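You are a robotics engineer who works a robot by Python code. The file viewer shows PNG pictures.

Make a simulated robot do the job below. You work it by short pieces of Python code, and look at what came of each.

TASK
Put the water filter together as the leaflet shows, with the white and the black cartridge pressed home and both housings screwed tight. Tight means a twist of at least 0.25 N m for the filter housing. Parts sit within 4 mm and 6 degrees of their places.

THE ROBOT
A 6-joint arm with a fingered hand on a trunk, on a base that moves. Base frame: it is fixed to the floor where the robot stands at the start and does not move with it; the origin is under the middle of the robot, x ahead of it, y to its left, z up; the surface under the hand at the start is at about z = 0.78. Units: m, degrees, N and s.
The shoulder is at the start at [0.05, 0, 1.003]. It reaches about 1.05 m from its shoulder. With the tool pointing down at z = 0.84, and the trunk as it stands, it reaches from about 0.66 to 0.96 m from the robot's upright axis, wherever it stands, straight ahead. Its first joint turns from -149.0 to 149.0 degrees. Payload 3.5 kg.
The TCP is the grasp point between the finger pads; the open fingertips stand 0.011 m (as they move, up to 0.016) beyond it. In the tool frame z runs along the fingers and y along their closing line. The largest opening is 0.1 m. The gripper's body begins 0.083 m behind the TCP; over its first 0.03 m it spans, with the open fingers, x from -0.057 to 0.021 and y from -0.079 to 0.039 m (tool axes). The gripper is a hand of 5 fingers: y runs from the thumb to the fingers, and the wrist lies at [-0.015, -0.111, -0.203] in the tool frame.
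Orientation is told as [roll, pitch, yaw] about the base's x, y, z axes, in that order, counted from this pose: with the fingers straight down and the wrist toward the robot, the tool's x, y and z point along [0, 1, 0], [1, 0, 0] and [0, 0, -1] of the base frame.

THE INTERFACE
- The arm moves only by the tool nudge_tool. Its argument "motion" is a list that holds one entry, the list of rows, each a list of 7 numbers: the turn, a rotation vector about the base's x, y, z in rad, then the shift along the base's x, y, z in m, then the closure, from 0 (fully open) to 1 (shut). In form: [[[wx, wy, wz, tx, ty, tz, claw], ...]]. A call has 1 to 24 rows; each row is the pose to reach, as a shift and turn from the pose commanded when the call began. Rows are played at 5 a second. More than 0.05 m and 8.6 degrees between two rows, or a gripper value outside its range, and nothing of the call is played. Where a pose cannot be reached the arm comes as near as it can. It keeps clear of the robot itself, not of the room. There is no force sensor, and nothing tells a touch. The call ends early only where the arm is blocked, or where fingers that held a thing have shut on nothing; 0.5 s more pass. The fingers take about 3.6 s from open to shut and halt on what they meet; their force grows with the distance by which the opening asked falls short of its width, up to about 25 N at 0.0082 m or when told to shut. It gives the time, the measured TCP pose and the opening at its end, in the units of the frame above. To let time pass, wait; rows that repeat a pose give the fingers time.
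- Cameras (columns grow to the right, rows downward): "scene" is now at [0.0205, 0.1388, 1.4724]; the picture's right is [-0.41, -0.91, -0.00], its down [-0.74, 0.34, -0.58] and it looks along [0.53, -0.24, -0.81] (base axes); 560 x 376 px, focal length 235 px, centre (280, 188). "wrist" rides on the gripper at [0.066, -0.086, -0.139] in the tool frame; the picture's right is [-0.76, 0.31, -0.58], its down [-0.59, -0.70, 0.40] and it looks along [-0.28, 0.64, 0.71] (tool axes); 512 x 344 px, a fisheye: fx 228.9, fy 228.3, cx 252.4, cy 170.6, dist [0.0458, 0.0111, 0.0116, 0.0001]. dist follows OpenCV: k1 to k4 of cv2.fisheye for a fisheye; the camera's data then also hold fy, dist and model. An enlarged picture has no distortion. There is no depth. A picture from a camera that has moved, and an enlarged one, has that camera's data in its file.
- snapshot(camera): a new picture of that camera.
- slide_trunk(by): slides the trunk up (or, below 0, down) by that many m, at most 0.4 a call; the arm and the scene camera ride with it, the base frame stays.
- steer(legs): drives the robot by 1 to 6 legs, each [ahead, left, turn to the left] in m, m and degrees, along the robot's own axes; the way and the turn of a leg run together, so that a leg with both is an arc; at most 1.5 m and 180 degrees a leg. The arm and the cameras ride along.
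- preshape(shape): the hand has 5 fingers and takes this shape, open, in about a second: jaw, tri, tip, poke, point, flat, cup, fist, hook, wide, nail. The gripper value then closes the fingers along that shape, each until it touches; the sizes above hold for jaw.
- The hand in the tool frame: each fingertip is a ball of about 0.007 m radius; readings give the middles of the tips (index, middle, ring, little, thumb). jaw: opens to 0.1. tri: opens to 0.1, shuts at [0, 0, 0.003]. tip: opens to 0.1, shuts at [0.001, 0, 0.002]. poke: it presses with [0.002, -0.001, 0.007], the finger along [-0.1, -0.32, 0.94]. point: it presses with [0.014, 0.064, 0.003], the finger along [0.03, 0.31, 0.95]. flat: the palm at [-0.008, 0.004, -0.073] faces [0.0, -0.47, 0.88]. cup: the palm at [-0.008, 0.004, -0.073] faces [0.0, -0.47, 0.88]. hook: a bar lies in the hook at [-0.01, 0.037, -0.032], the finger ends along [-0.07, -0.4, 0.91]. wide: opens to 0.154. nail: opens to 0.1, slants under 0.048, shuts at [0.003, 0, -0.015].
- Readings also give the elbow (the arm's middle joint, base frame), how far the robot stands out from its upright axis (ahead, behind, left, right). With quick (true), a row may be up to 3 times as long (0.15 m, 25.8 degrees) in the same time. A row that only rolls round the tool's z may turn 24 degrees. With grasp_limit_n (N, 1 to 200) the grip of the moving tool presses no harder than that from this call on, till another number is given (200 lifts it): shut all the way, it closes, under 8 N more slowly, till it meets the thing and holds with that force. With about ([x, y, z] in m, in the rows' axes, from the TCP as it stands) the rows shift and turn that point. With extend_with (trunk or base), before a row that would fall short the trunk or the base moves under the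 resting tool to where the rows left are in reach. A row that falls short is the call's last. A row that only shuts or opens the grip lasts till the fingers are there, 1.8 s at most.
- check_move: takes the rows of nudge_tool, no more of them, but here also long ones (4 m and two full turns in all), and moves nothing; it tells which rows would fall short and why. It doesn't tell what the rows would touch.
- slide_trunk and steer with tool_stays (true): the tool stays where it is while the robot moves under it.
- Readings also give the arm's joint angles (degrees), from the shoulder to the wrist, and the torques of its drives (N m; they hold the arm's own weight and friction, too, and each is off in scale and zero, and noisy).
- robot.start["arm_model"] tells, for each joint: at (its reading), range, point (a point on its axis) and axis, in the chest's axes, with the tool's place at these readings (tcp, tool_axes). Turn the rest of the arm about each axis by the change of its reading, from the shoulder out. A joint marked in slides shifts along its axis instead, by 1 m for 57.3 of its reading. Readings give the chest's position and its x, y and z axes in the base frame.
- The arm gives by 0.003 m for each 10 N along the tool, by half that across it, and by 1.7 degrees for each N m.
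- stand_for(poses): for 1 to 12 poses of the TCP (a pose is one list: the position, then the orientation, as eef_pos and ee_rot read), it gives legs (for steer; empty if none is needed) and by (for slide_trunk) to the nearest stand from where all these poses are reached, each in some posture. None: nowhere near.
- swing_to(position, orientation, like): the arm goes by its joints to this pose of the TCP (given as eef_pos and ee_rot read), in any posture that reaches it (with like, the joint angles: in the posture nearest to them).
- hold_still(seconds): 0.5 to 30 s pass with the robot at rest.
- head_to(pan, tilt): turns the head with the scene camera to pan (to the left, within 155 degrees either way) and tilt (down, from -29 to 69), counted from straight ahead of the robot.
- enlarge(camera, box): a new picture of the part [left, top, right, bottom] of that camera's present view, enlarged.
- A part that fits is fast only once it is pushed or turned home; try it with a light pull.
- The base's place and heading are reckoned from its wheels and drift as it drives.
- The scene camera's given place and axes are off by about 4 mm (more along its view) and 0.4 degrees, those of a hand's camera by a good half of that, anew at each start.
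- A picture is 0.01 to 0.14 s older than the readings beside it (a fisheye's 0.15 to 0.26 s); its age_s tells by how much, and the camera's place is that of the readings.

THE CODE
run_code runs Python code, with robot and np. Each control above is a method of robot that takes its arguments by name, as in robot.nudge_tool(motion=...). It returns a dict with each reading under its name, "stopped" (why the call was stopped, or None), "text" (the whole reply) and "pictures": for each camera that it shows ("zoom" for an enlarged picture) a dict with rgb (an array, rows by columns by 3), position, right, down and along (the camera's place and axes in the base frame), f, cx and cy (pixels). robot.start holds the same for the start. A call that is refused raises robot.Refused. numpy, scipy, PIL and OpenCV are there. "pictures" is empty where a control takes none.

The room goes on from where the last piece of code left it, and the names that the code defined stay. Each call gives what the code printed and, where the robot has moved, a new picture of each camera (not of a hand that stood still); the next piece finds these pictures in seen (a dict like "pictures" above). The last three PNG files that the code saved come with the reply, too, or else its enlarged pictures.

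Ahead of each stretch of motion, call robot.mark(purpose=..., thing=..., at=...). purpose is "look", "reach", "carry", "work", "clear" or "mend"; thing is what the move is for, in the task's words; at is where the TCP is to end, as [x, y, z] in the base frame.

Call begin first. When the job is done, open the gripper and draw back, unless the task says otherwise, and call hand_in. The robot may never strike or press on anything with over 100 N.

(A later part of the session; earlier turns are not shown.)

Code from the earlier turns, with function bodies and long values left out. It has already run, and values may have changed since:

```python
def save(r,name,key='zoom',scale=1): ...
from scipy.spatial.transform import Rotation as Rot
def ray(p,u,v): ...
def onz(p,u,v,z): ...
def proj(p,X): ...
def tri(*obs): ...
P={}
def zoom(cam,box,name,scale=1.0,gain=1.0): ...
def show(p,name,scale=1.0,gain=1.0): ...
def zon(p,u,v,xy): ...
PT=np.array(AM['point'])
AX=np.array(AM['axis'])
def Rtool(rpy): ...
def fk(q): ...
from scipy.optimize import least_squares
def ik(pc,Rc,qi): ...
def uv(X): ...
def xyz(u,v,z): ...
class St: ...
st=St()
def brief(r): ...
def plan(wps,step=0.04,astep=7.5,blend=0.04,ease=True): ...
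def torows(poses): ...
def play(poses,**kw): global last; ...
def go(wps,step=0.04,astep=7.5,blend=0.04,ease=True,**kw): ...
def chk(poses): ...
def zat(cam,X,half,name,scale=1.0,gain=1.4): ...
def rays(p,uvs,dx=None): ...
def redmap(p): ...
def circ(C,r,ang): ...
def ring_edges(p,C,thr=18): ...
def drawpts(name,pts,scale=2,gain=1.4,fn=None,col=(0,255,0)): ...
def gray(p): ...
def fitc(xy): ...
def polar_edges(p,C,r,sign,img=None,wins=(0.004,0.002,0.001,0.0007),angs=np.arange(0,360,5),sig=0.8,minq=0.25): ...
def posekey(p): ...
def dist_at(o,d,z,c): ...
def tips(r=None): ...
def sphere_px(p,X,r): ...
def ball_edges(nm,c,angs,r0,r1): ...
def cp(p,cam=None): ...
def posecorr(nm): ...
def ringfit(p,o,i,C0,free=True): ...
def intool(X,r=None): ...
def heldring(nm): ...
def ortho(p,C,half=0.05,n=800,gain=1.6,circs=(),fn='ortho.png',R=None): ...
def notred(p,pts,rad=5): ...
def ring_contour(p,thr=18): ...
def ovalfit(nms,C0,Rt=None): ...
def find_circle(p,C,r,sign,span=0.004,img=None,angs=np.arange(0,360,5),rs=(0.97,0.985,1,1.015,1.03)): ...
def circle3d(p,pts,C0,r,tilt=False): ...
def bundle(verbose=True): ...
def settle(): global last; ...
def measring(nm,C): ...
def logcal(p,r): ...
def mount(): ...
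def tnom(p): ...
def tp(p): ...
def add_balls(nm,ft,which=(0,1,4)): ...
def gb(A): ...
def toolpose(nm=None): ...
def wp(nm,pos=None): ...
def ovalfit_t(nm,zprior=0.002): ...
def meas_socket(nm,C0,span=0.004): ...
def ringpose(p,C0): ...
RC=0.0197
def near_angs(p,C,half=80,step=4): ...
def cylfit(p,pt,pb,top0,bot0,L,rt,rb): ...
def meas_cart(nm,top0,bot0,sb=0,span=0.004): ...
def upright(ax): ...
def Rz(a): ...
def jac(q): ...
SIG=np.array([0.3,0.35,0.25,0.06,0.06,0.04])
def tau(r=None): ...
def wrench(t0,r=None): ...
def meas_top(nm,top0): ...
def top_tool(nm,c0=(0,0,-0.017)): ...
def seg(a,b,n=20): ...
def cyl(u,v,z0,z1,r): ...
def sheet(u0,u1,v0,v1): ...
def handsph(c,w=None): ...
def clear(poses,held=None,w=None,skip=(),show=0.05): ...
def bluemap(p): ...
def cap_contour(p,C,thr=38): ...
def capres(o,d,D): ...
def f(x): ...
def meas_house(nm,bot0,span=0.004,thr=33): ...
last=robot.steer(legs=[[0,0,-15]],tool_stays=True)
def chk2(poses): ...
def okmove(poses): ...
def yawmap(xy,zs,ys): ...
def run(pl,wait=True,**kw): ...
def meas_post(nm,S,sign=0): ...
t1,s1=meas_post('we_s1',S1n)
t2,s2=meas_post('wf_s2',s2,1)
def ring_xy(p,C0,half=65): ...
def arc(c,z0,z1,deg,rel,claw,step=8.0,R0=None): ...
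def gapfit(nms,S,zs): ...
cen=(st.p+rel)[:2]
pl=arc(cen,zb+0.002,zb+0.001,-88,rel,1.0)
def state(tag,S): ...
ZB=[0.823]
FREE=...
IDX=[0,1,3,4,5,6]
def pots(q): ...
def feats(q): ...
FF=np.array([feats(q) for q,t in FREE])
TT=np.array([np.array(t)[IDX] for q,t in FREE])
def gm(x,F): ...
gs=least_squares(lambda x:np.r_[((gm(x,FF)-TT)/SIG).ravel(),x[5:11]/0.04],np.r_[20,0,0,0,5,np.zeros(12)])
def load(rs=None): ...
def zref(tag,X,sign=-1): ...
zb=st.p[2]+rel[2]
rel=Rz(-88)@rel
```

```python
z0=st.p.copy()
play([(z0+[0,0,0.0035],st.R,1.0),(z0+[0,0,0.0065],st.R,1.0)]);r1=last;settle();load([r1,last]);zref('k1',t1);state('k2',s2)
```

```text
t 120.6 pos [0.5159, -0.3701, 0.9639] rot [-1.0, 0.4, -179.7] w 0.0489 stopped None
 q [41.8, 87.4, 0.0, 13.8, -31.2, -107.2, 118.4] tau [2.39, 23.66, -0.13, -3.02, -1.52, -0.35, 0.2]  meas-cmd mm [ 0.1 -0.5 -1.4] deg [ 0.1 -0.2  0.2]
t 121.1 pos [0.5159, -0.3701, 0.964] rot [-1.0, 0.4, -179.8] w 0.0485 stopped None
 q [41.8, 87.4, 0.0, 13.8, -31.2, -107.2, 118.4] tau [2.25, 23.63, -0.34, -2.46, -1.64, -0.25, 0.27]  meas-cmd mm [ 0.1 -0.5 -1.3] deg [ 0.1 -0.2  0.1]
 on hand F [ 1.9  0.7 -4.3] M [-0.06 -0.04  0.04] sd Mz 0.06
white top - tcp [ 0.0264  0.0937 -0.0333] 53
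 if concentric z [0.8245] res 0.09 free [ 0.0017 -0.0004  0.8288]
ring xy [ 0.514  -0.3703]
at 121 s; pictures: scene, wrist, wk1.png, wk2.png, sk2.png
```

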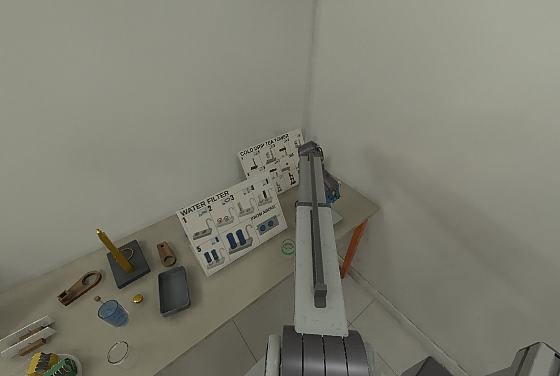

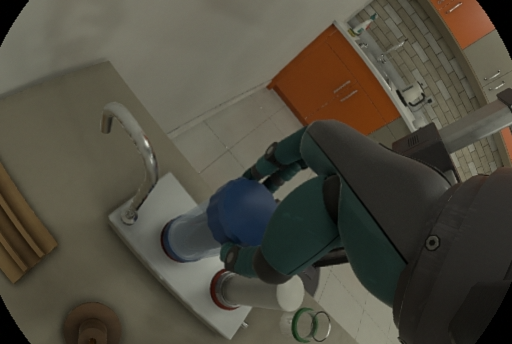

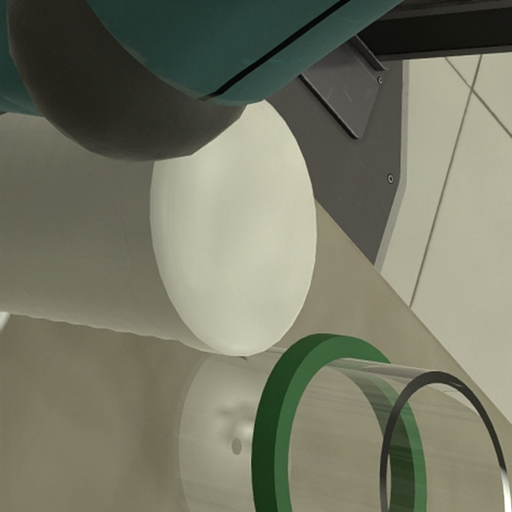

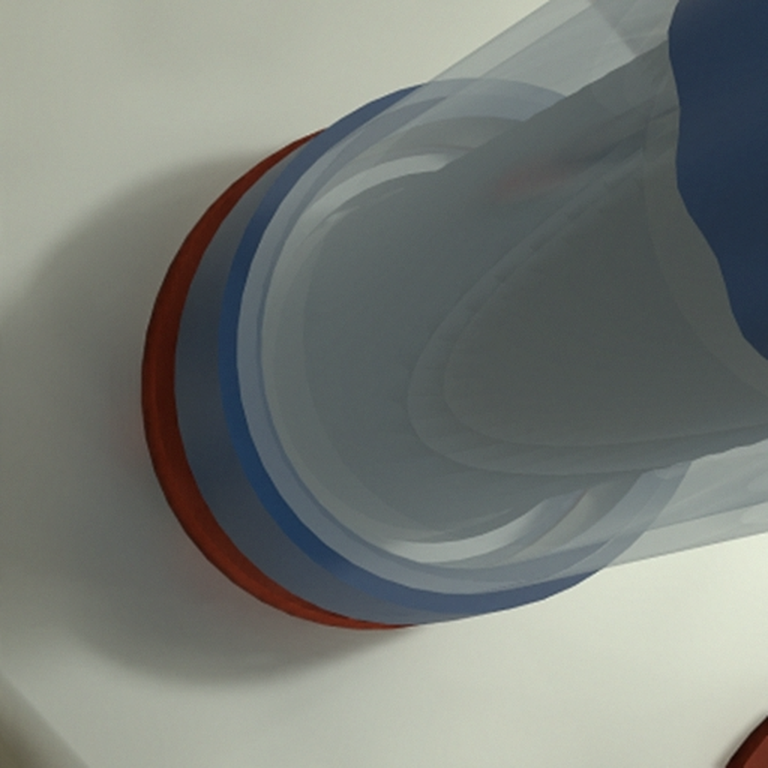

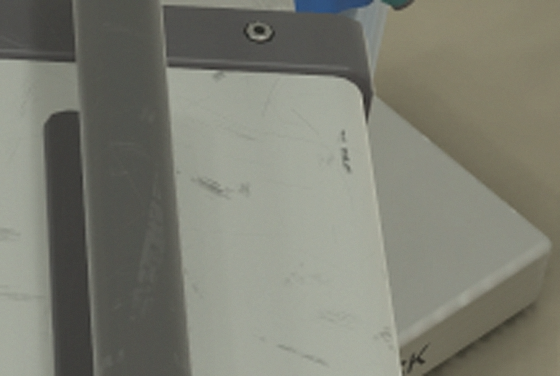

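```python
def windback(c,z,y0,y1,claw=0.30,skip=('black',)):
    g=np.r_[c[:2],z];pn=np.r_[st.p[:2],min(st.p[2],last['eef_pos'][2]) if False else last['eef_pos'][2]]
    n=int(np.ceil((y1-y0)/21.0))
    pl=[(pn,st.R,1.0),(pn,st.R,claw),(g,Rtool([0,0,y0]),claw)]+[(g,Rtool([0,0,y0+(y1-y0)*k/n]),claw) for k in range(1,n+1)]
    fine=[(g,Rtool([0,0,y]),claw) for y in np.arange(y0,y1+1,4)];assert clear(fine,skip=skip)>0.005
    robot.mark(purpose='work',thing='filter housing',at=g.tolist())
    k=min(len(pl),3+int(160/((y1-y0)/n)))
    run(pl,wait=True)
def torows(poses):
    rows=[];prev=np.zeros(3)
    for p,R,c in poses:
        w=Rot.from_matrix(R@st.R.T).as_rotvec();a=np.linalg.norm(w)
        if a>1e-6:
            w2=w*(a-2*np.pi)/a
            if np.linalg.norm(w2-prev)<np.linalg.norm(w-prev): w=w2
        prev=w;rows.append([*map(float,w),*map(float,p-st.p),float(c)])
    return rows
windback(cen,0.9615,-180,50)
load();zref('l1',t1)
zat('wrist',st.p-[0,0,0.05],72,'wl_A',1);logcal(P['wl_A'],last);b,ax=meas_house('wl_A',np.r_[cen,0.8255])
zat('wrist',np.r_[s2[:2],0.825],32,'wl2',1.5);zat('scene',np.r_[s2[:2],0.83],18,'sl2',1.5);gapfit([cp('wl2'),cp('sl2')],s2,[0.824])
```

```text
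clearance {'tap': (0.017, 29, 19), 'white': (0.036, 17, 12)}
n 14 ok True min [  40.8   86.5    0.     5.1  -36.9 -107.6 -118.5] max [ 59.8  87.5   0.   15.3  37.  -50.2 119.1]
t 125.4 pos [0.5146, -0.37, 0.9621] rot [-0.3, 0.2, 49.9] w 0.0693 stopped None
 q [57.5, 87.2, 0.0, 15.2, 31.8, -106.2, -118.7] tau [0.97, 20.94, -0.36, -2.24, 0.73, -0.06, 0.21]  meas-cmd mm [-0.9  0.1  0.6] deg [-0.3 -0.1 -0.1]
t 125.9 pos [0.5148, -0.3696, 0.9619] rot [0.1, 0.1, 49.7] w 0.0693 stopped None
 q [57.4, 87.2, 0.0, 15.2, 31.8, -106.3, -118.5] tau [0.46, 21.62, 0.06, -2.08, 0.68, -0.07, 0.13]  meas-cmd mm [-0.7  0.5  0.4] deg [-0.   0.1 -0.3]
 on hand F [-0.6 -0.  -0.2] M [-0.05 -0.08 -0.06] sd Mz 0.06
white top - tcp [ 0.0285  0.0939 -0.0306] 65
housing bottom [ 0.5149 -0.3695  0.8255] top [ 0.5161 -0.3684  0.9695] tilt [-0.42  0.51] n 36 64 med 0.338 bottom-tcp [-0.0006  0.0006 -0.136 ]
 if concentric z [0.8232] res 0.18 free [-0.0012  0.      0.8303]
 if concentric z [0.8236] res 0.25 free [-0.0089  0.0249  0.8539]
joint: offset from socket [-0.0002  0.0002] z 0.8238
at 126 s; pictures: scene, wrist, house.png, wl2.png, sl2.png
```

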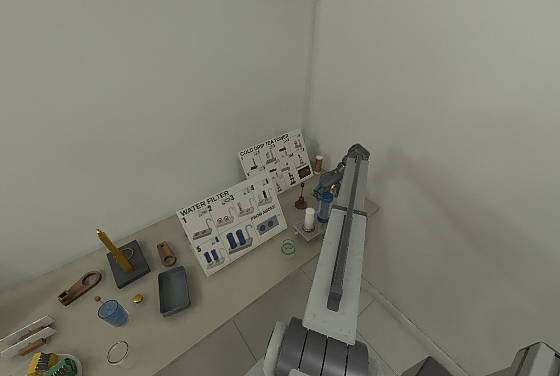

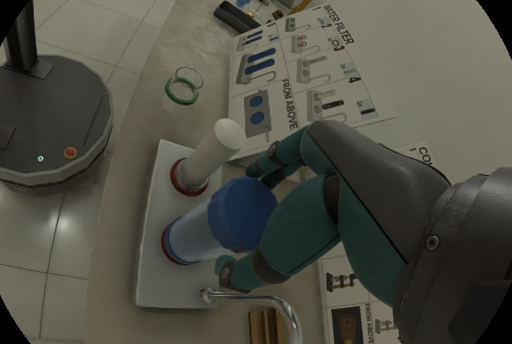

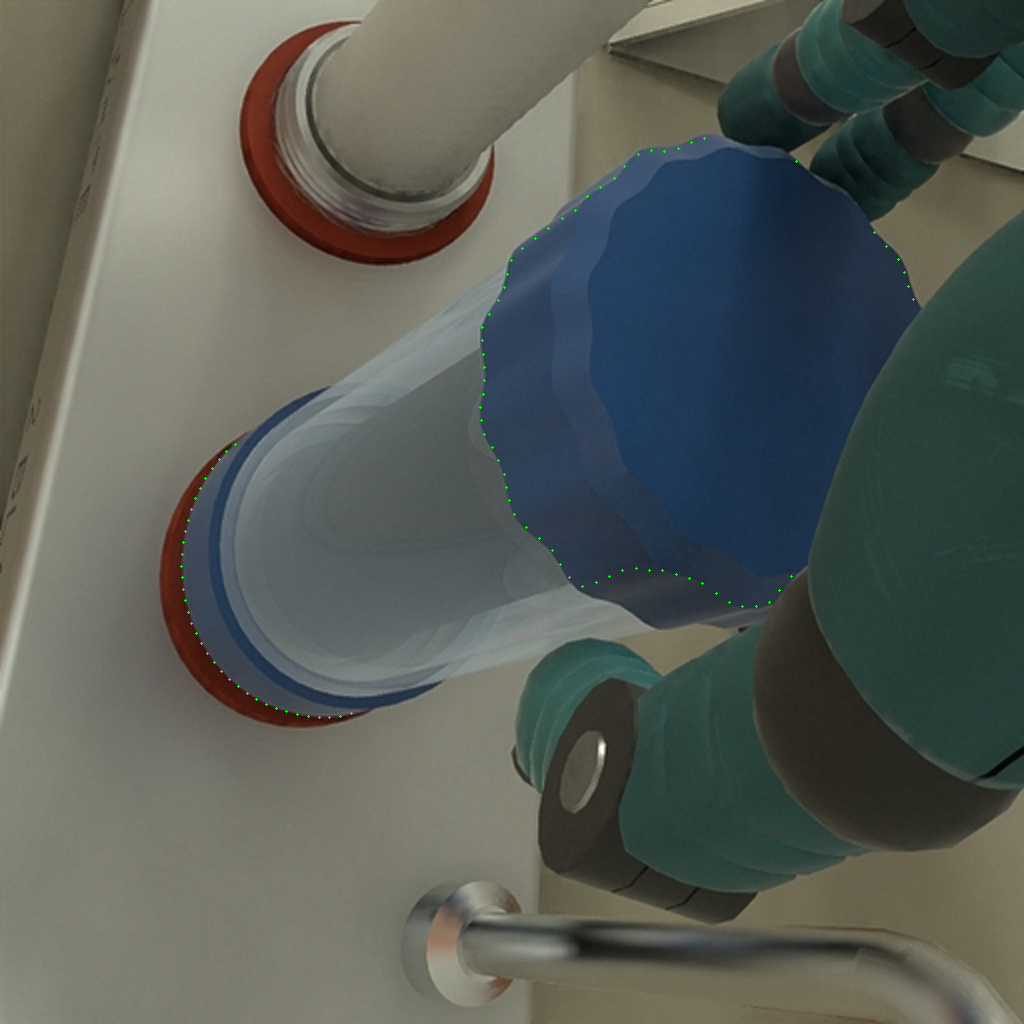

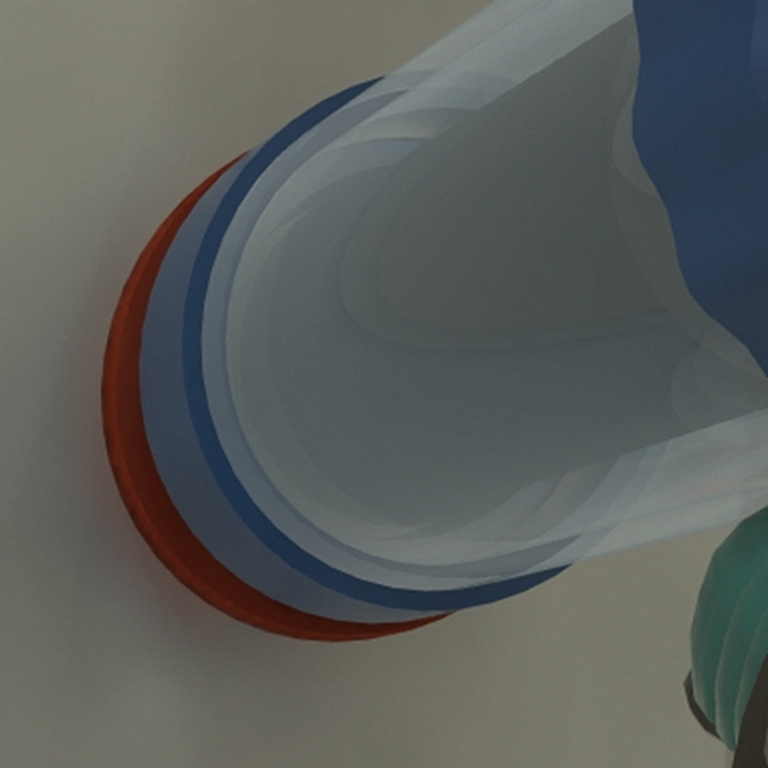

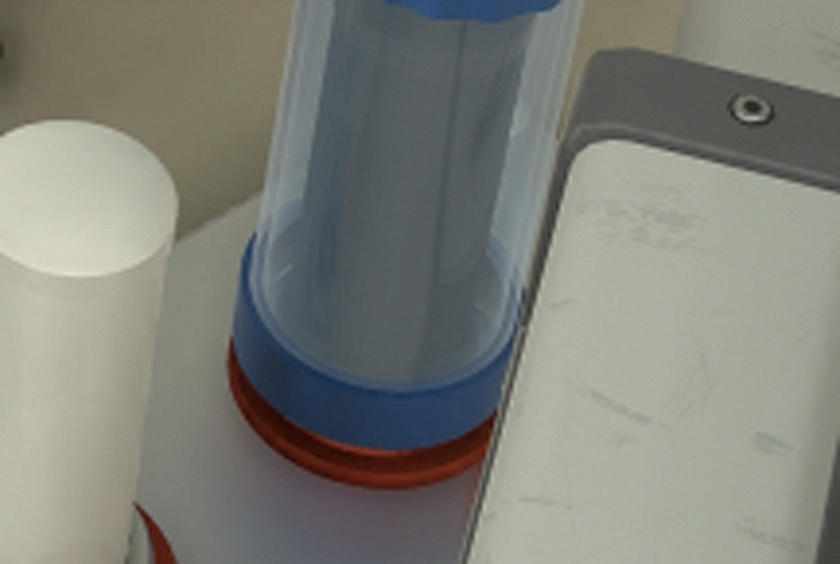

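```python
cen=np.array([0.5154,-0.3696])
def yaw_now(): return np.degrees(np.arctan2(st.R[1,1],st.R[0,1]))
def stroke(c,y0,y1,pitch,step=14.0,grip=True):
    z=st.p[2];n=int(np.ceil((y0-y1)/step));g=np.r_[c[:2],z]
    pl=[(g,Rtool([0,0,y0]),0.37),(g,Rtool([0,0,y0]),1.0)] if grip else []
    pl+=[(g-[0,0,pitch*(y0-y1)/360*k/n],Rtool([0,0,y0+(y1-y0)*k/n]),1.0) for k in range(1,n+1)]
    robot.mark(purpose='work',thing='filter housing',at=pl[-1][0].tolist())
    run(pl,wait=False);return load()
try: w=stroke(cen,50,-180,0.003)
except robot.Refused as e: print(e)
print(last['fingertips'])
zat('wrist',st.p-[0,0,0.05],72,'wm_A',1.5);
```

```text
n 19 ok True min [  40.7   86.2    0.     5.   -37.  -106.7 -118.6] max [ 59.7  87.2   0.   15.3  37.  -49.4 119.4]
t 131.1 pos [0.5146, -0.3693, 0.9588] rot [0.0, 0.4, -179.9] w 0.046 stopped None
 q [41.7, 87.0, 0.0, 13.7, -31.5, -106.5, 119.3] tau [1.5, 21.34, -0.04, -2.62, -0.84, 0.26, 0.18]  meas-cmd mm [-0.8  0.3 -0.8] deg [ 0.  -0.4  0.1]
 on hand F [ 1.   0.3 -0.4] M [ 0.18  0.28 -0.11] sd Mz 0.06
[[0.0094, 0.0311, 0.0037], [-0.0092, 0.0311, 0.0038], [-0.022, -0.0188, -0.0538], [-0.0327, -0.017, -0.0621], [-0.0005, -0.0342, 0.0033]]
at 131 s; pictures: scene, wrist, wm_A.png
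```

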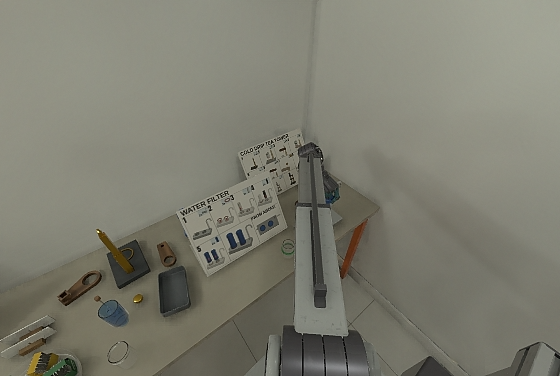

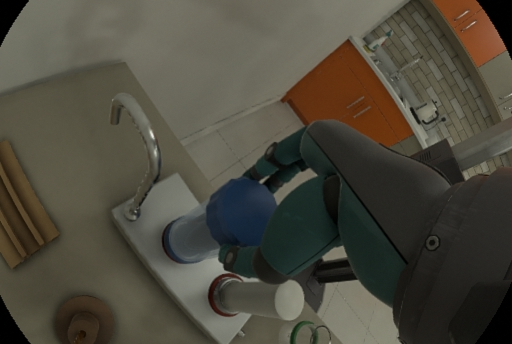

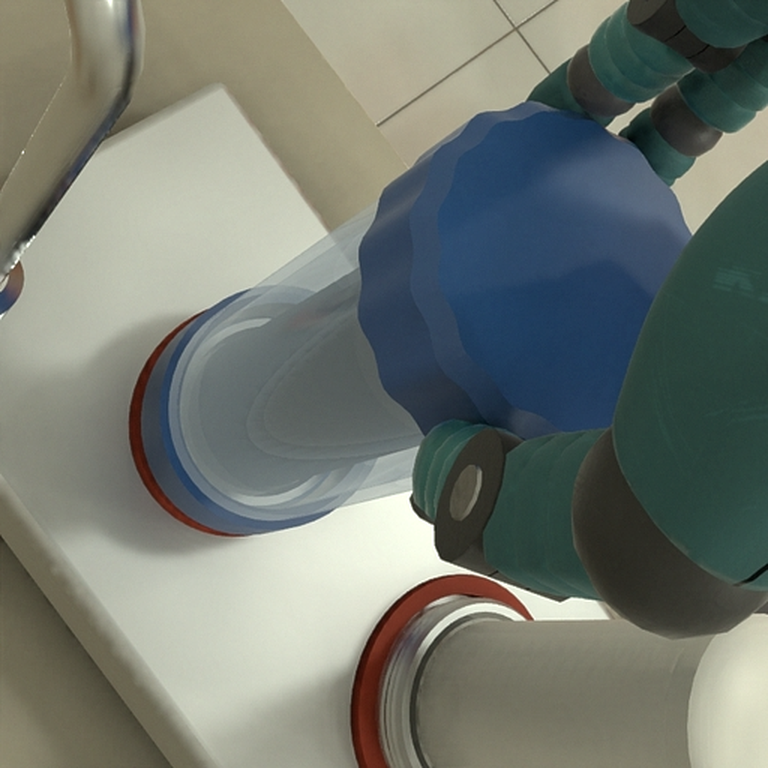

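```python
def windback(c,z,y0,y1,claw=0.30,skip=('black',),wait=False):
    g=np.r_[c[:2],z];n=int(np.ceil((y1-y0)/21.0))
    pl=[(st.p.copy(),st.R,claw)]
    if np.linalg.norm(g-st.p)>1e-5: pl+=[(g,Rtool([0,0,y0]),claw)]
    pl+=[(g,Rtool([0,0,y0+(y1-y0)*k/n]),claw) for k in range(1,n+1)]
    robot.mark(purpose='work',thing='filter housing',at=g.tolist())
    run(pl,wait=wait)
def gap(tag,S,z,other=None):
    zat('scene',np.r_[S[:2],0.83],22,'s'+tag,1.5);p=cp('s'+tag);gapfit([p],S,[z]);print('rings',ring_xy(p,s1,60),ring_xy(p,s2,60))
windback(cen,st.p[2],-180,50)
gap('n2',s2,0.822);print('before',ring_xy(cp('sl2'),s2,60),ring_xy(cp('s_f2'),s1,40),ring_xy(cp('s_f2'),s2,60))
```

```text
n 12 ok True min [  40.8   86.1    0.     5.1  -36.9 -106.7 -118.7] max [ 59.7  87.    0.   15.3  37.  -49.9 119.3]
t 135.0 pos [0.5141, -0.3707, 0.9601] rot [-0.5, 0.0, 49.9] w 0.0691 stopped None
 q [57.6, 87.1, 0.0, 15.2, 32.1, -106.2, -118.8] tau [0.77, 20.97, 0.15, -2.76, 0.7, -0.06, 0.13]  meas-cmd mm [-1.3 -1.1  0.5] deg [-0.3 -0.4 -0.1]
 if concentric z [0.8214] res 0.13 free [-0.0048  0.0145  0.839 ]
Traceback (most recent call last):
  File "code79", line 9, in gap
    zat('scene',np.r_[S[:2],0.83],22,'s'+tag,1.5);p=cp('s'+tag);gapfit([p],S,[z]);print('rings',ring_xy(p,s1,60),ring_xy(p,s2,60))
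                                                                                                ~~~~~~~^^^^^^^^^
  File "code71", line 2, in ring_xy
    C0=np.r_[C0[:2],0.8122];pts,C,r_=find_circle(p,C0,0.0294,-1,span=0.003,img=redmap(p),angs=near_angs(p,C0,half),rs=(1,));o,d=rays(p,pts)
                                     ~~~~~~~~~~~^^^^^^^^^^^^^^^^^^^^^^^^^^^^^^^^^^^^^^^^^^^^^^^^^^^^^^^^^^^^^^^^^^^^^^^^^^^
  File "code25", line 12, in find_circle
    return polar_edges(p,best[1],best[2],sign,img=img,wins=(0.0007,0.0005),angs=angs,minq=0.15)
  File "code15", line 14, in polar_edges
    pts,xy,gs=map(np.array,(pts,xy,gs));ok=gs>minq*np.percentile(gs,85);pts,xy=pts[ok],xy[ok]
                                                   ~~~~~~~~~~~~~^^^^^^^
IndexError: index -1 is out of bounds for axis 0 with size 0
at 135 s; pictures: scene, wrist, sn2.png
```

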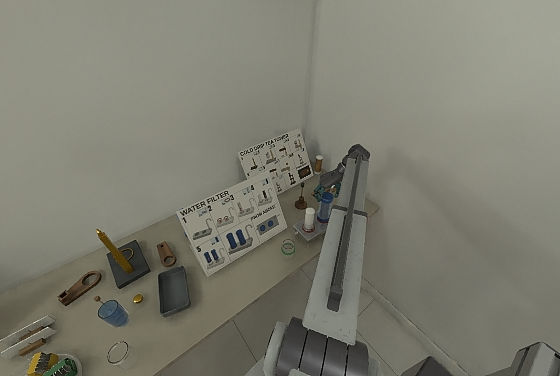

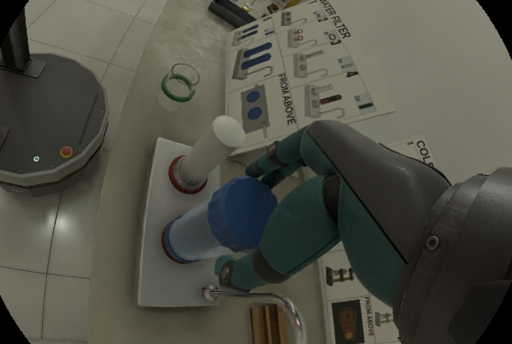

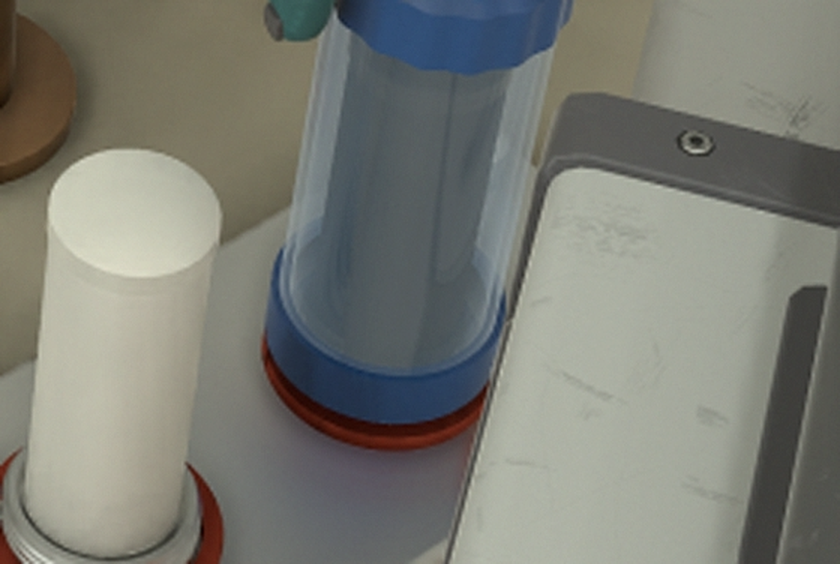

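```python
def gap(tag,S,z):
    zat('scene',np.r_[(s1[:2]+s2[:2])/2,0.83],26,'s'+tag,2);p=cp('s'+tag);gapfit([p],S,[z]);print('rings',ring_xy(p,s1,60),ring_xy(p,s2,60))
gap('n2',s2,0.822);print('before',ring_xy(cp('s_d2'),s1,40),ring_xy(cp('s_f2'),s2,60))
w=stroke(cen,50,-180,0.0035)
if abs(w[5])<0.25:
    windback(cen,st.p[2],-180,50);gap('o2',s2,0.8195)
```

```text
if concentric z [0.8213] res 0.12 free [-0.0038  0.0119  0.8356]
rings [ 0.542  -0.2802] [ 0.5148 -0.371 ]
before [ 0.5429 -0.2805] [ 0.5149 -0.3709]
n 19 ok True min [  40.7   86.     0.     5.1  -37.  -106.5 -118.7] max [ 59.7  87.    0.   15.3  37.  -49.2 119.5]
t 140.0 pos [0.5148, -0.3703, 0.9575] rot [0.7, 0.1, -179.9] w 0.051 stopped None
 q [41.5, 86.8, 0.0, 13.6, -31.9, -106.0, 119.8] tau [3.4, 21.12, 0.19, -4.2, -1.41, -0.26, 0.2]  meas-cmd mm [-0.6 -0.7  0.2] deg [-0.7 -0.1  0.1]
 on hand F [ 3.8  0.5 -1. ] M [ 0.04  0.16 -0.01] sd Mz 0.06
n 12 ok True min [  40.8   85.9    0.     5.1  -36.9 -106.5 -118.8] max [ 59.8  86.9   0.   15.3  37.  -49.6 119.4]
t 144.0 pos [0.5145, -0.3698, 0.9566] rot [-0.4, 0.1, 50.2] w 0.0705 stopped None
 q [57.5, 86.8, 0.0, 15.2, 31.9, -105.9, -119.0] tau [1.19, 21.31, -0.12, -1.91, 0.61, -0.11, 0.18]  meas-cmd mm [-0.9 -0.2 -0.7] deg [-0.3 -0.2  0.2]
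 if concentric z [0.8194] res 0.09 free [-0.0015  0.0059  0.8263]
rings [ 0.5421 -0.2801] [ 0.5149 -0.3709]
at 144 s; pictures: scene, wrist, sn2.png, so2.png
```

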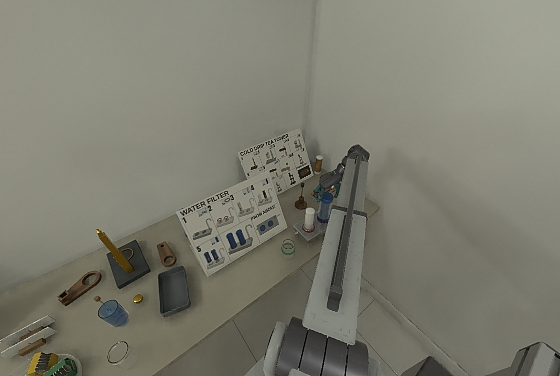

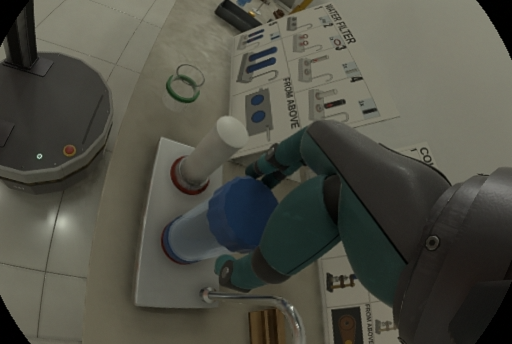

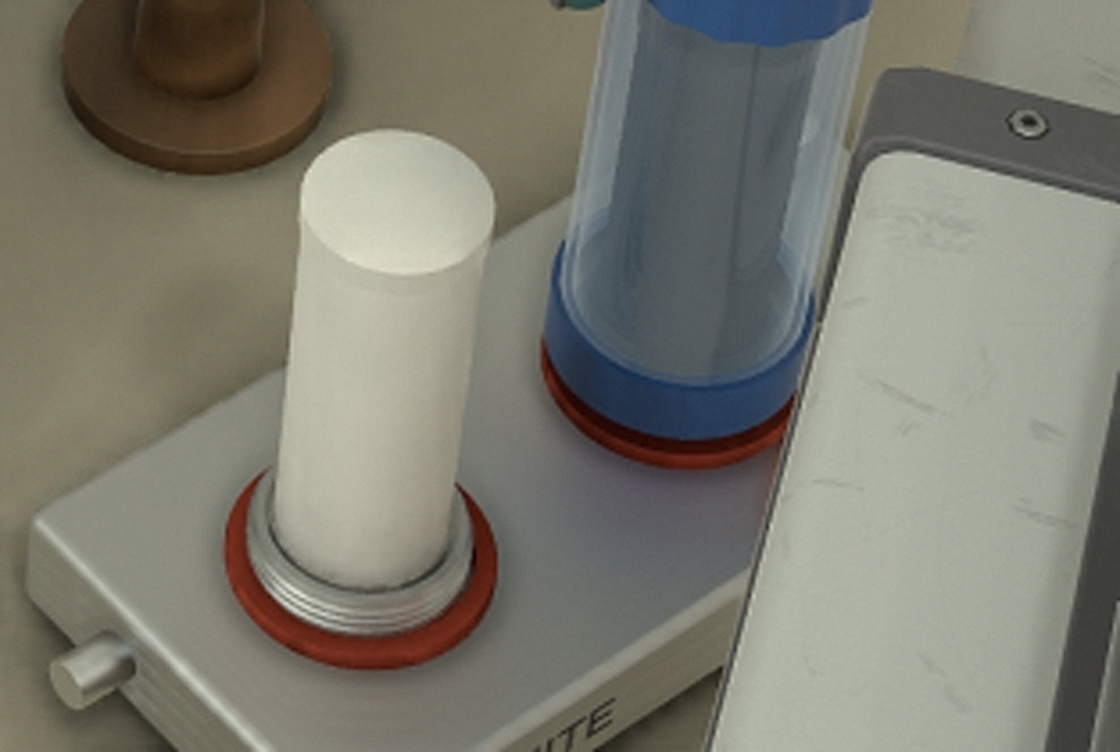

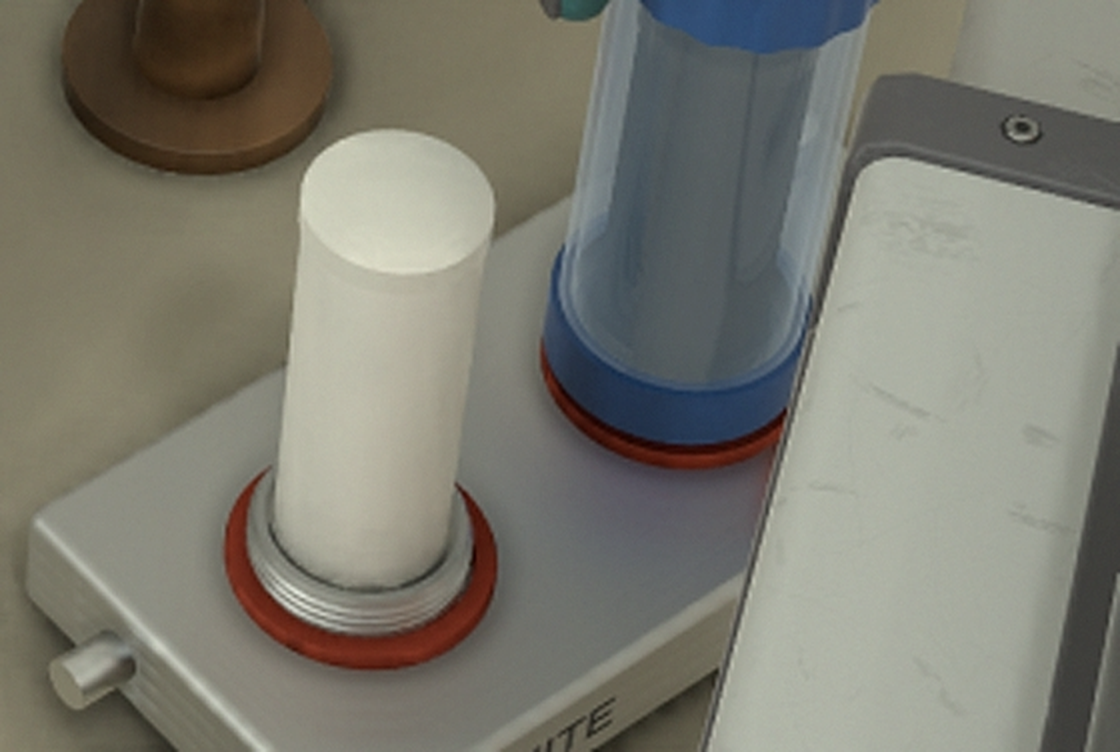

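```python
cen=np.array([0.5156,-0.3696])
w=stroke(cen,50,-75,0.003)
if w[5]<0.3: w=stroke(cen,-75,-180,0.003,grip=False)
if w[5]<0.25:
    windback(cen,st.p[2],-180,50);gap('p2',s2,0.8175)
    zat('scene',np.r_[s2[:2],0.815],11,'sp2z',1.5)
```

```text
n 11 ok True min [  49.8   85.8    0.     5.1   -8.  -106.2 -118.7] max [ 59.7  86.9   0.   15.3  37.  -49.1  13.4]
t 147.7 pos [0.5147, -0.3697, 0.9558] rot [0.1, 0.2, -75.1] w 0.0473 stopped None
 q [49.8, 85.7, 0.0, 5.1, -8.0, -49.6, 13.4] tau [0.41, 17.96, -0.04, -1.69, -0.23, 1.52, 0.2]  meas-cmd mm [-0.9 -0.1 -0.5] deg [ 0.2 -0.  -0.1]
 on hand F [-1.4  0.7  0.6] M [ 0.33 -0.15  0.19] sd Mz 0.1
n 8 ok True min [  40.7   85.8    0.     5.4  -37.1 -106.4   32.8] max [ 47.3  86.6   0.   13.8 -19.1 -53.2 119.5]
t 149.8 pos [0.514, -0.3699, 0.9553] rot [0.0, 0.2, 179.8] w 0.0474 stopped None
 q [41.7, 86.6, 0.0, 13.8, -31.5, -106.4, 119.6] tau [0.47, 19.73, -0.15, -4.34, -0.72, -0.47, 0.15]  meas-cmd mm [-1.6 -0.3 -0.1] deg [-0.  -0.2 -0.2]
 on hand F [ 0.2 -2.1  0.9] M [ 0.11 -0.28  0.03] sd Mz 0.06
n 12 ok True min [  40.8   85.7    0.     5.1  -37.  -106.4 -118.8] max [ 59.7  86.7   0.   15.3  37.  -49.4 119.5]
t 153.7 pos [0.5137, -0.3699, 0.9553] rot [-0.3, 0.3, 49.9] w 0.0705 stopped None
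 q [57.5, 86.7, 0.0, 15.2, 31.7, -105.7, -119.0] tau [0.6, 21.62, 0.25, -2.47, 0.64, 0.0, 0.15]  meas-cmd mm [-1.9 -0.3 -0.1] deg [-0.4 -0.  -0.1]
 if concentric z [0.8178] res 0.12 free [-0.0021  0.0072  0.8264]
rings [ 0.5418 -0.2798] [ 0.5146 -0.3706]
at 154 s; pictures: scene, wrist, sp2.png, sp2z.png
```

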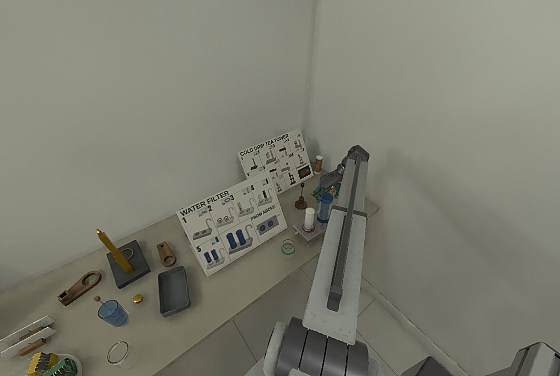

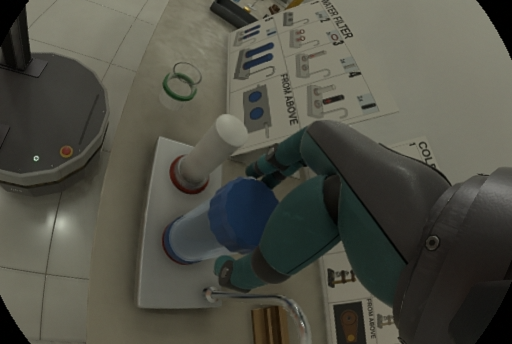

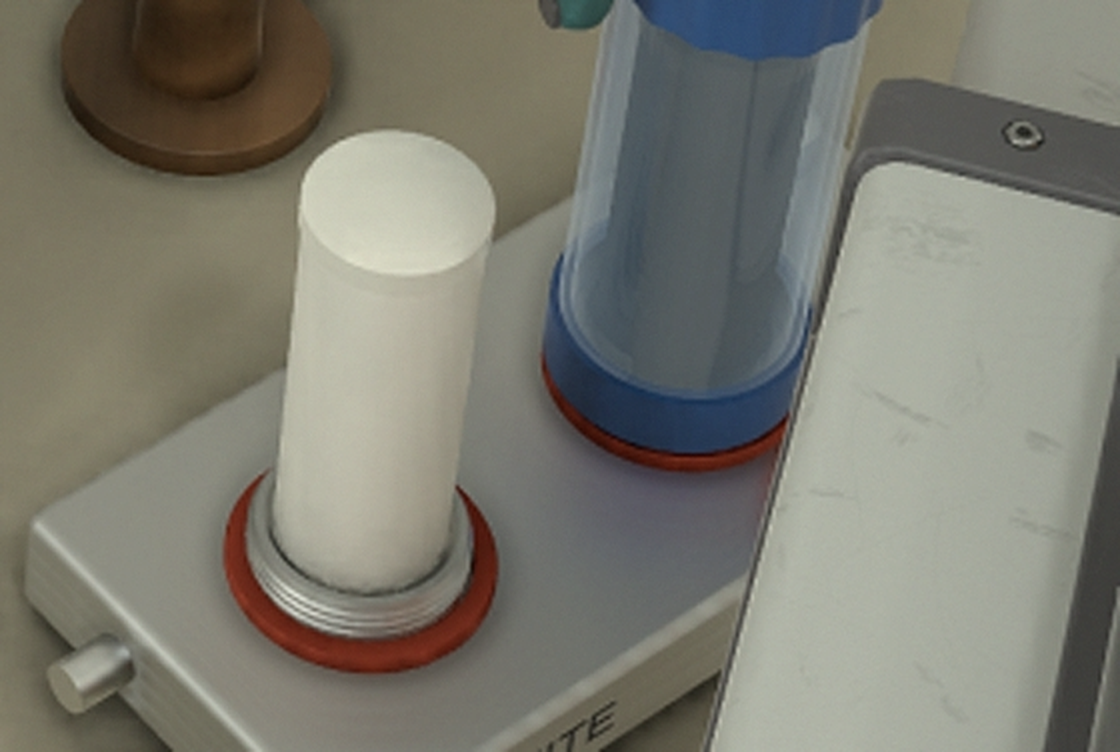

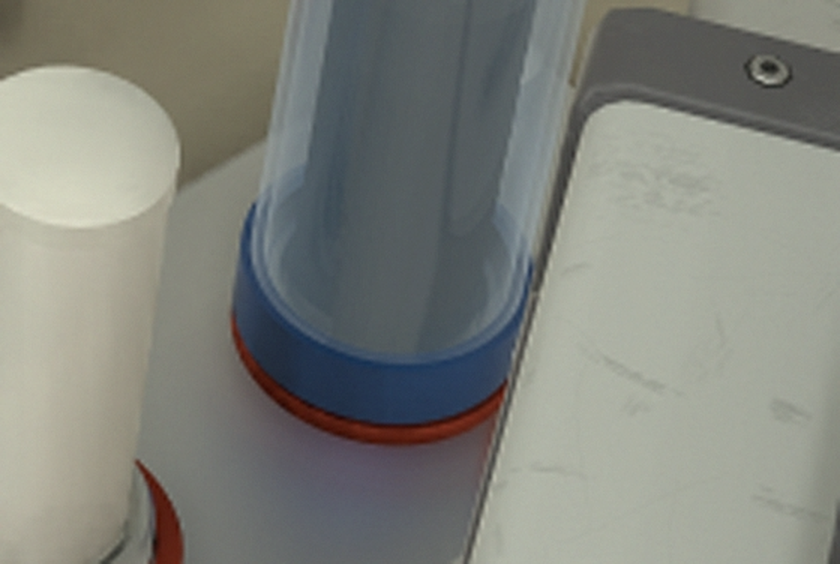

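```python
y=50;first=True
while y>-180:
    y1=max(-180,y-29);w=stroke(cen,y,y1,0.003,step=10,grip=first);first=False;y=y1
    if w[5]>0.3: break
print('yaw',y)
r1=last;settle();load([r1,last]);zref('q1',t1);zat('wrist',st.p-[0,0,0.05],72,'wq_A',1.5);print(last['fingertips'])
```

```text
n 5 ok True min [  57.4   86.5    0.    12.4   31.9 -106.1 -118.8] max [ 59.4  86.7   0.   15.3  36.8 -90.5 -96.6]
t 156.2 pos [0.5136, -0.3701, 0.9553] rot [0.1, 0.1, 20.9] w 0.0507 stopped None
 q [59.4, 86.5, 0.0, 12.4, 36.5, -90.4, -96.4] tau [-0.15, 20.53, -0.17, -0.4, 1.5, 0.63, 0.08]  meas-cmd mm [-2.  -0.5  0.1] deg [ 0.1  0.1 -0.1]
 on hand F [-2.4  1.6  0.6] M [-0.23  0.37 -0.05] sd Mz 0.05
n 3 ok True min [ 59.3  86.1   0.    9.2  35.2 -84.7 -89.1] max [ 59.6  86.3   0.   11.4  37.1 -72.9 -73.1]
t 157.2 pos [0.5137, -0.3698, 0.9552] rot [0.0, 0.2, -7.9] w 0.0507 stopped None
 q [59.3, 86.2, 0.0, 9.2, 34.9, -73.0, -73.0] tau [-0.09, 21.91, -0.17, 2.05, 1.33, 1.52, 0.11]  meas-cmd mm [-1.9 -0.2  0.3] deg [0.  0.2 0.1]
 on hand F [-3.5  4.2 -2.2] M [-0.14 -0.11 -0.05] sd Mz 0.06
n 3 ok True min [ 56.6  85.8   0.    6.5  24.2 -67.  -64.1] max [ 58.7  86.    0.    8.3  32.9 -56.5 -42.9]
t 158.1 pos [0.514, -0.3689, 0.9546] rot [0.0, 0.2, -37.1] w 0.0504 stopped None
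 q [56.6, 85.8, 0.0, 6.5, 24.2, -56.7, -42.7] tau [0.51, 19.23, -0.13, 1.19, 0.6, 1.74, 0.12]  meas-cmd mm [-1.6  0.7 -0.1] deg [ 0.1  0.2 -0.1]
 on hand F [-2.3  3.6  0.3] M [ 0.01 -0.03  0.01] sd Mz 0.08
n 3 ok True min [ 51.5  85.6   0.    5.1   0.4 -52.4 -30. ] max [ 55.   85.7   0.    5.8  17.6 -48.7  -0.7]
t 159.1 pos [0.5148, -0.3691, 0.9526] rot [0.1, 0.2, -66.1] w 0.0502 stopped None
 q [51.5, 85.6, 0.0, 5.1, 0.5, -48.8, -0.7] tau [1.3, 20.64, 0.04, 0.2, -0.25, 2.1, 0.19]  meas-cmd mm [-0.8  0.5 -1.9] deg [ 0.2 -0.  -0.1]
 on hand F [-1.2  3.3 -2.8] M [ 0.06 -0.24  0.18] sd Mz 0.1
n 3 ok True min [ 45.9  85.6   0.    5.  -23.9 -56.1  14.5] max [ 49.6  85.7   0.    5.6  -8.7 -49.5  42.2]
t 160.0 pos [0.5152, -0.3695, 0.9523] rot [0.2, 0.2, -95.1] w 0.0502 stopped None
 q [46.0, 85.6, 0.0, 5.6, -23.6, -56.1, 42.2] tau [3.14, 19.87, -0.03, -1.3, -1.16, 1.39, 0.15]  meas-cmd mm [-0.4  0.1 -1.9] deg [ 0.2 -0.2 -0.1]
 on hand F [ 2.2  3.3 -2. ] M [-0.04  0.11 -0.05] sd Mz 0.09
n 3 ok True min [ 42.1  85.6   0.    6.2 -35.4 -72.9  53.9] max [ 44.5  85.8   0.    7.8 -29.1 -61.   73.6]
t 161.0 pos [0.5155, -0.3699, 0.9545] rot [0.4, 0.0, -124.2] w 0.0502 stopped None
 q [42.0, 85.9, 0.0, 7.7, -35.3, -72.8, 74.0] tau [3.43, 19.08, 0.19, -3.86, -1.84, 0.45, 0.1]  meas-cmd mm [-0.1 -0.3  0.5] deg [-0.2 -0.3 -0.2]
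 on hand F [ 3.6  1.2 -0.7] M [ 0.32 -0.11 -0.06] sd Mz 0.07
n 3 ok True min [ 40.7  85.9   0.    8.7 -37.1 -91.2  82.2] max [ 41.3  86.1   0.   10.9 -36.6 -79.1  98.1]
t 161.9 pos [0.515, -0.3701, 0.9533] rot [0.1, 0.3, -152.8] w 0.0502 stopped None
 q [40.7, 86.2, 0.0, 10.9, -36.4, -91.1, 98.0] tau [2.6, 20.25, -0.21, -4.25, -1.8, 0.1, 0.18]  meas-cmd mm [-0.6 -0.5 -0.4] deg [ 0.  -0.3  0.2]
 on hand F [ 2.9  0.1 -1. ] M [ 0.34 -0.19 -0.1 ] sd Mz 0.06
n 3 ok True min [  40.8   86.3    0.    11.8  -35.6 -106.3  105.2] max [ 41.6  86.5   0.   13.8 -31.6 -96.6 119.6]
t 162.8 pos [0.5146, -0.3706, 0.953] rot [0.0, 0.4, 179.8] w 0.0501 stopped None
 q [41.7, 86.5, 0.0, 13.8, -31.4, -106.1, 119.7] tau [2.05, 20.16, -0.21, -8.43, -0.87, -1.36, 0.15]  meas-cmd mm [-1.  -1.  -0.5] deg [-0.  -0.4 -0.2]
 on hand F [ 3.7 -4.6 -1.1] M [0.02 0.07 0.13] sd Mz 0.06
yaw -180
t 163.3 pos [0.5146, -0.3706, 0.953] rot [0.0, 0.4, 179.9] w 0.0501 stopped None
 q [41.7, 86.5, 0.0, 13.8, -31.4, -106.2, 119.6] tau [1.54, 20.23, 0.45, -7.32, -0.92, -1.26, 0.21]  meas-cmd mm [-1.  -1.  -0.5] deg [-0.  -0.4 -0.1]
 on hand F [ 3.2 -4.3 -1. ] M [ 0.02 -0.05  0.16] sd Mz 0.06
white top - tcp [ 0.0267  0.0941 -0.0229] 55
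[[0.0086, 0.0335, 0.0038], [-0.0095, 0.0331, 0.0036], [-0.0231, -0.0195, -0.0548], [-0.032, -0.0165, -0.0626], [-0.0009, -0.0323, 0.0029]]
at 163 s; pictures: scene, wrist, wq1.png, wq_A.png
```

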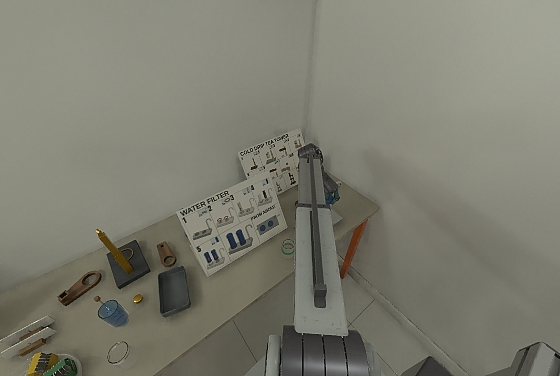

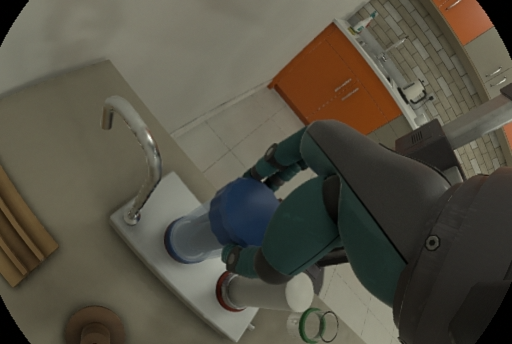

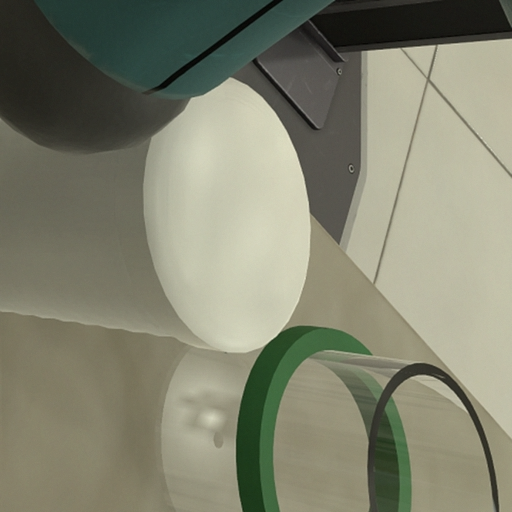

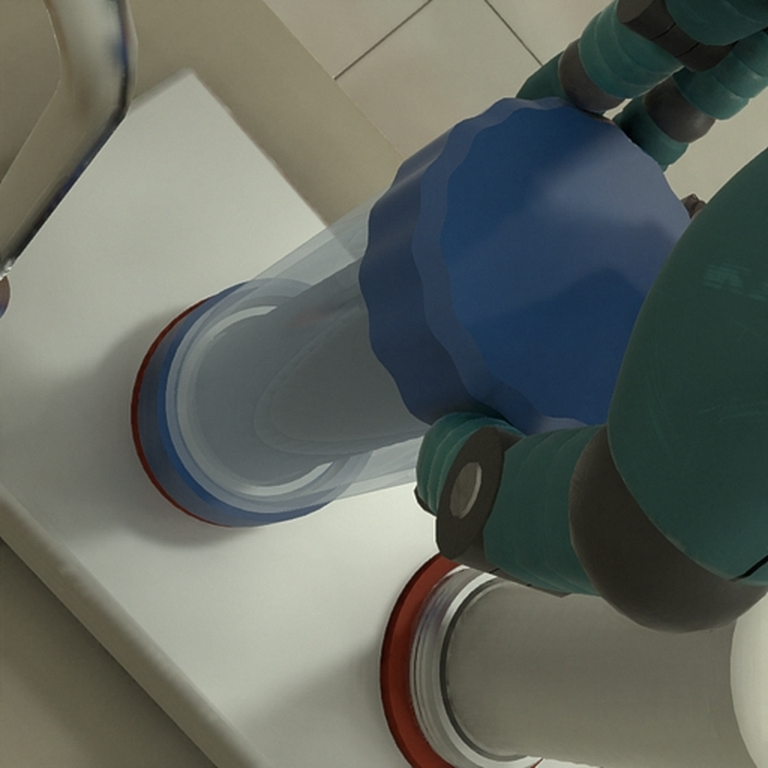

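```python
def lobephase(nm):
    p=tp(nm);pc=cap_contour(p,np.array([0,0,-0.004]),30);o,d=rays(p,pc)
    out=[]
    X=o+d*((0.0125-o[2])/d[:,2])[:,None];t=np.arctan2(X[:,1],X[:,0]);r=np.hypot(X[:,0],X[:,1]);k=(t>np.radians(-65))&(t<np.radians(15))&(abs(r-0.029)<0.005)
    A=np.c_[np.ones(k.sum()),np.cos(t[k]),np.sin(t[k]),np.cos(16*t[k]),np.sin(16*t[k])];x=np.linalg.lstsq(A,r[k],rcond=None)[0]
    return round(float(np.degrees(np.arctan2(x[4],x[3]))/16),1),round(float(np.hypot(x[3],x[4])*1000),2)
windback(cen,st.p[2],-180,-60)
y=-60;first=True
while y>-180:
    y1=max(-180,y-15);w=stroke(cen,y,y1,0.003,step=7.5,grip=first);first=False;y=y1
    zat('wrist',st.p-[0,0,0.05],72,'wr_A',1.5);print('   lobe',lobephase('wr_A'))
    if w[5]>0.4: break
print('yaw',y)
r1=last;settle();load([r1,last]);zref('r1',t1);zat('wrist',st.p-[0,0,0.05],72,'wr_A',1.5);print(lobephase('wr_A'),last['fingertips'])
```

```text
n 7 ok True min [  40.7   85.6    0.     5.1  -37.1 -106.3  -10.3] max [ 52.7  86.5   0.   13.8   6.2 -49.  119.6]
t 166.4 pos [0.5141, -0.3685, 0.9535] rot [0.0, -0.1, -59.9] w 0.0679 stopped None
 q [52.7, 85.5, 0.0, 5.2, 6.2, -48.8, -10.3] tau [1.23, 18.13, -0.02, -3.69, 0.19, 1.03, 0.11]  meas-cmd mm [-1.5  1.1 -0. ] deg [-0.1 -0.1  0.1]
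n 4 ok True min [ 49.8  85.6   0.    5.1  -8.  -49.3 -10.3] max [ 52.7  85.6   0.    5.2   6.2 -48.6  13.4]
t 168.7 pos [0.5171, -0.3686, 0.9526] rot [0.2, 0.1, -74.4] w 0.0467 stopped None
 q [49.8, 85.5, 0.0, 5.0, -7.3, -49.1, 12.5] tau [3.44, 16.67, -0.04, -3.84, -0.66, 0.9, 0.27]  meas-cmd mm [ 1.5  1.  -0.8] deg [ 0.1 -0.2  0.6]
 on hand F [3.5 0.6 1.6] M [0.15 0.23 0.21] sd Mz 0.1
   lobe (-7.9, 0.39)
n 2 ok True min [ 46.9  85.6   0.    5.1 -20.5 -53.8  24.7] max [ 48.4  85.6   0.    5.4 -14.6 -51.1  35.4]
t 169.6 pos [0.5161, -0.3693, 0.9524] rot [0.3, -0.1, -88.5] w 0.0433 stopped None
 q [47.1, 85.5, 0.0, 5.3, -19.3, -53.0, 33.4] tau [4.88, 18.35, -0.34, -3.34, -0.94, 0.46, 0.75]  meas-cmd mm [ 0.5  0.3 -0.9] deg [-0.1 -0.3  1.5]
 on hand F [ 4.3  2.  -1.1] M [-0.34  0.2   0.75] sd Mz 0.09
   lobe (6.4, 0.42)
yaw -90
t 170.1 pos [0.516, -0.3694, 0.9524] rot [0.1, 0.0, -88.2] w 0.0444 stopped None
 q [47.2, 85.6, 0.0, 5.3, -19.1, -52.9, 33.1] tau [3.71, 17.98, -0.01, -3.7, -0.81, 0.44, 0.84]  meas-cmd mm [ 0.4  0.2 -0.9] deg [ 0.  -0.1  1.8]
 on hand F [ 3.5  1.3 -0.8] M [-0.21  0.1   0.87] sd Mz 0.09
white top - tcp [ 0.0266  0.0918 -0.023 ] 54
(7.8, 0.53) [[0.0099, 0.0311, 0.0039], [-0.0085, 0.0331, 0.0051], [-0.022, -0.0188, -0.055], [-0.0323, -0.0167, -0.0633], [-0.006, -0.033, 0.0036]]
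at 170 s; pictures: scene, wrist, wr1.png, wr_A.png
```

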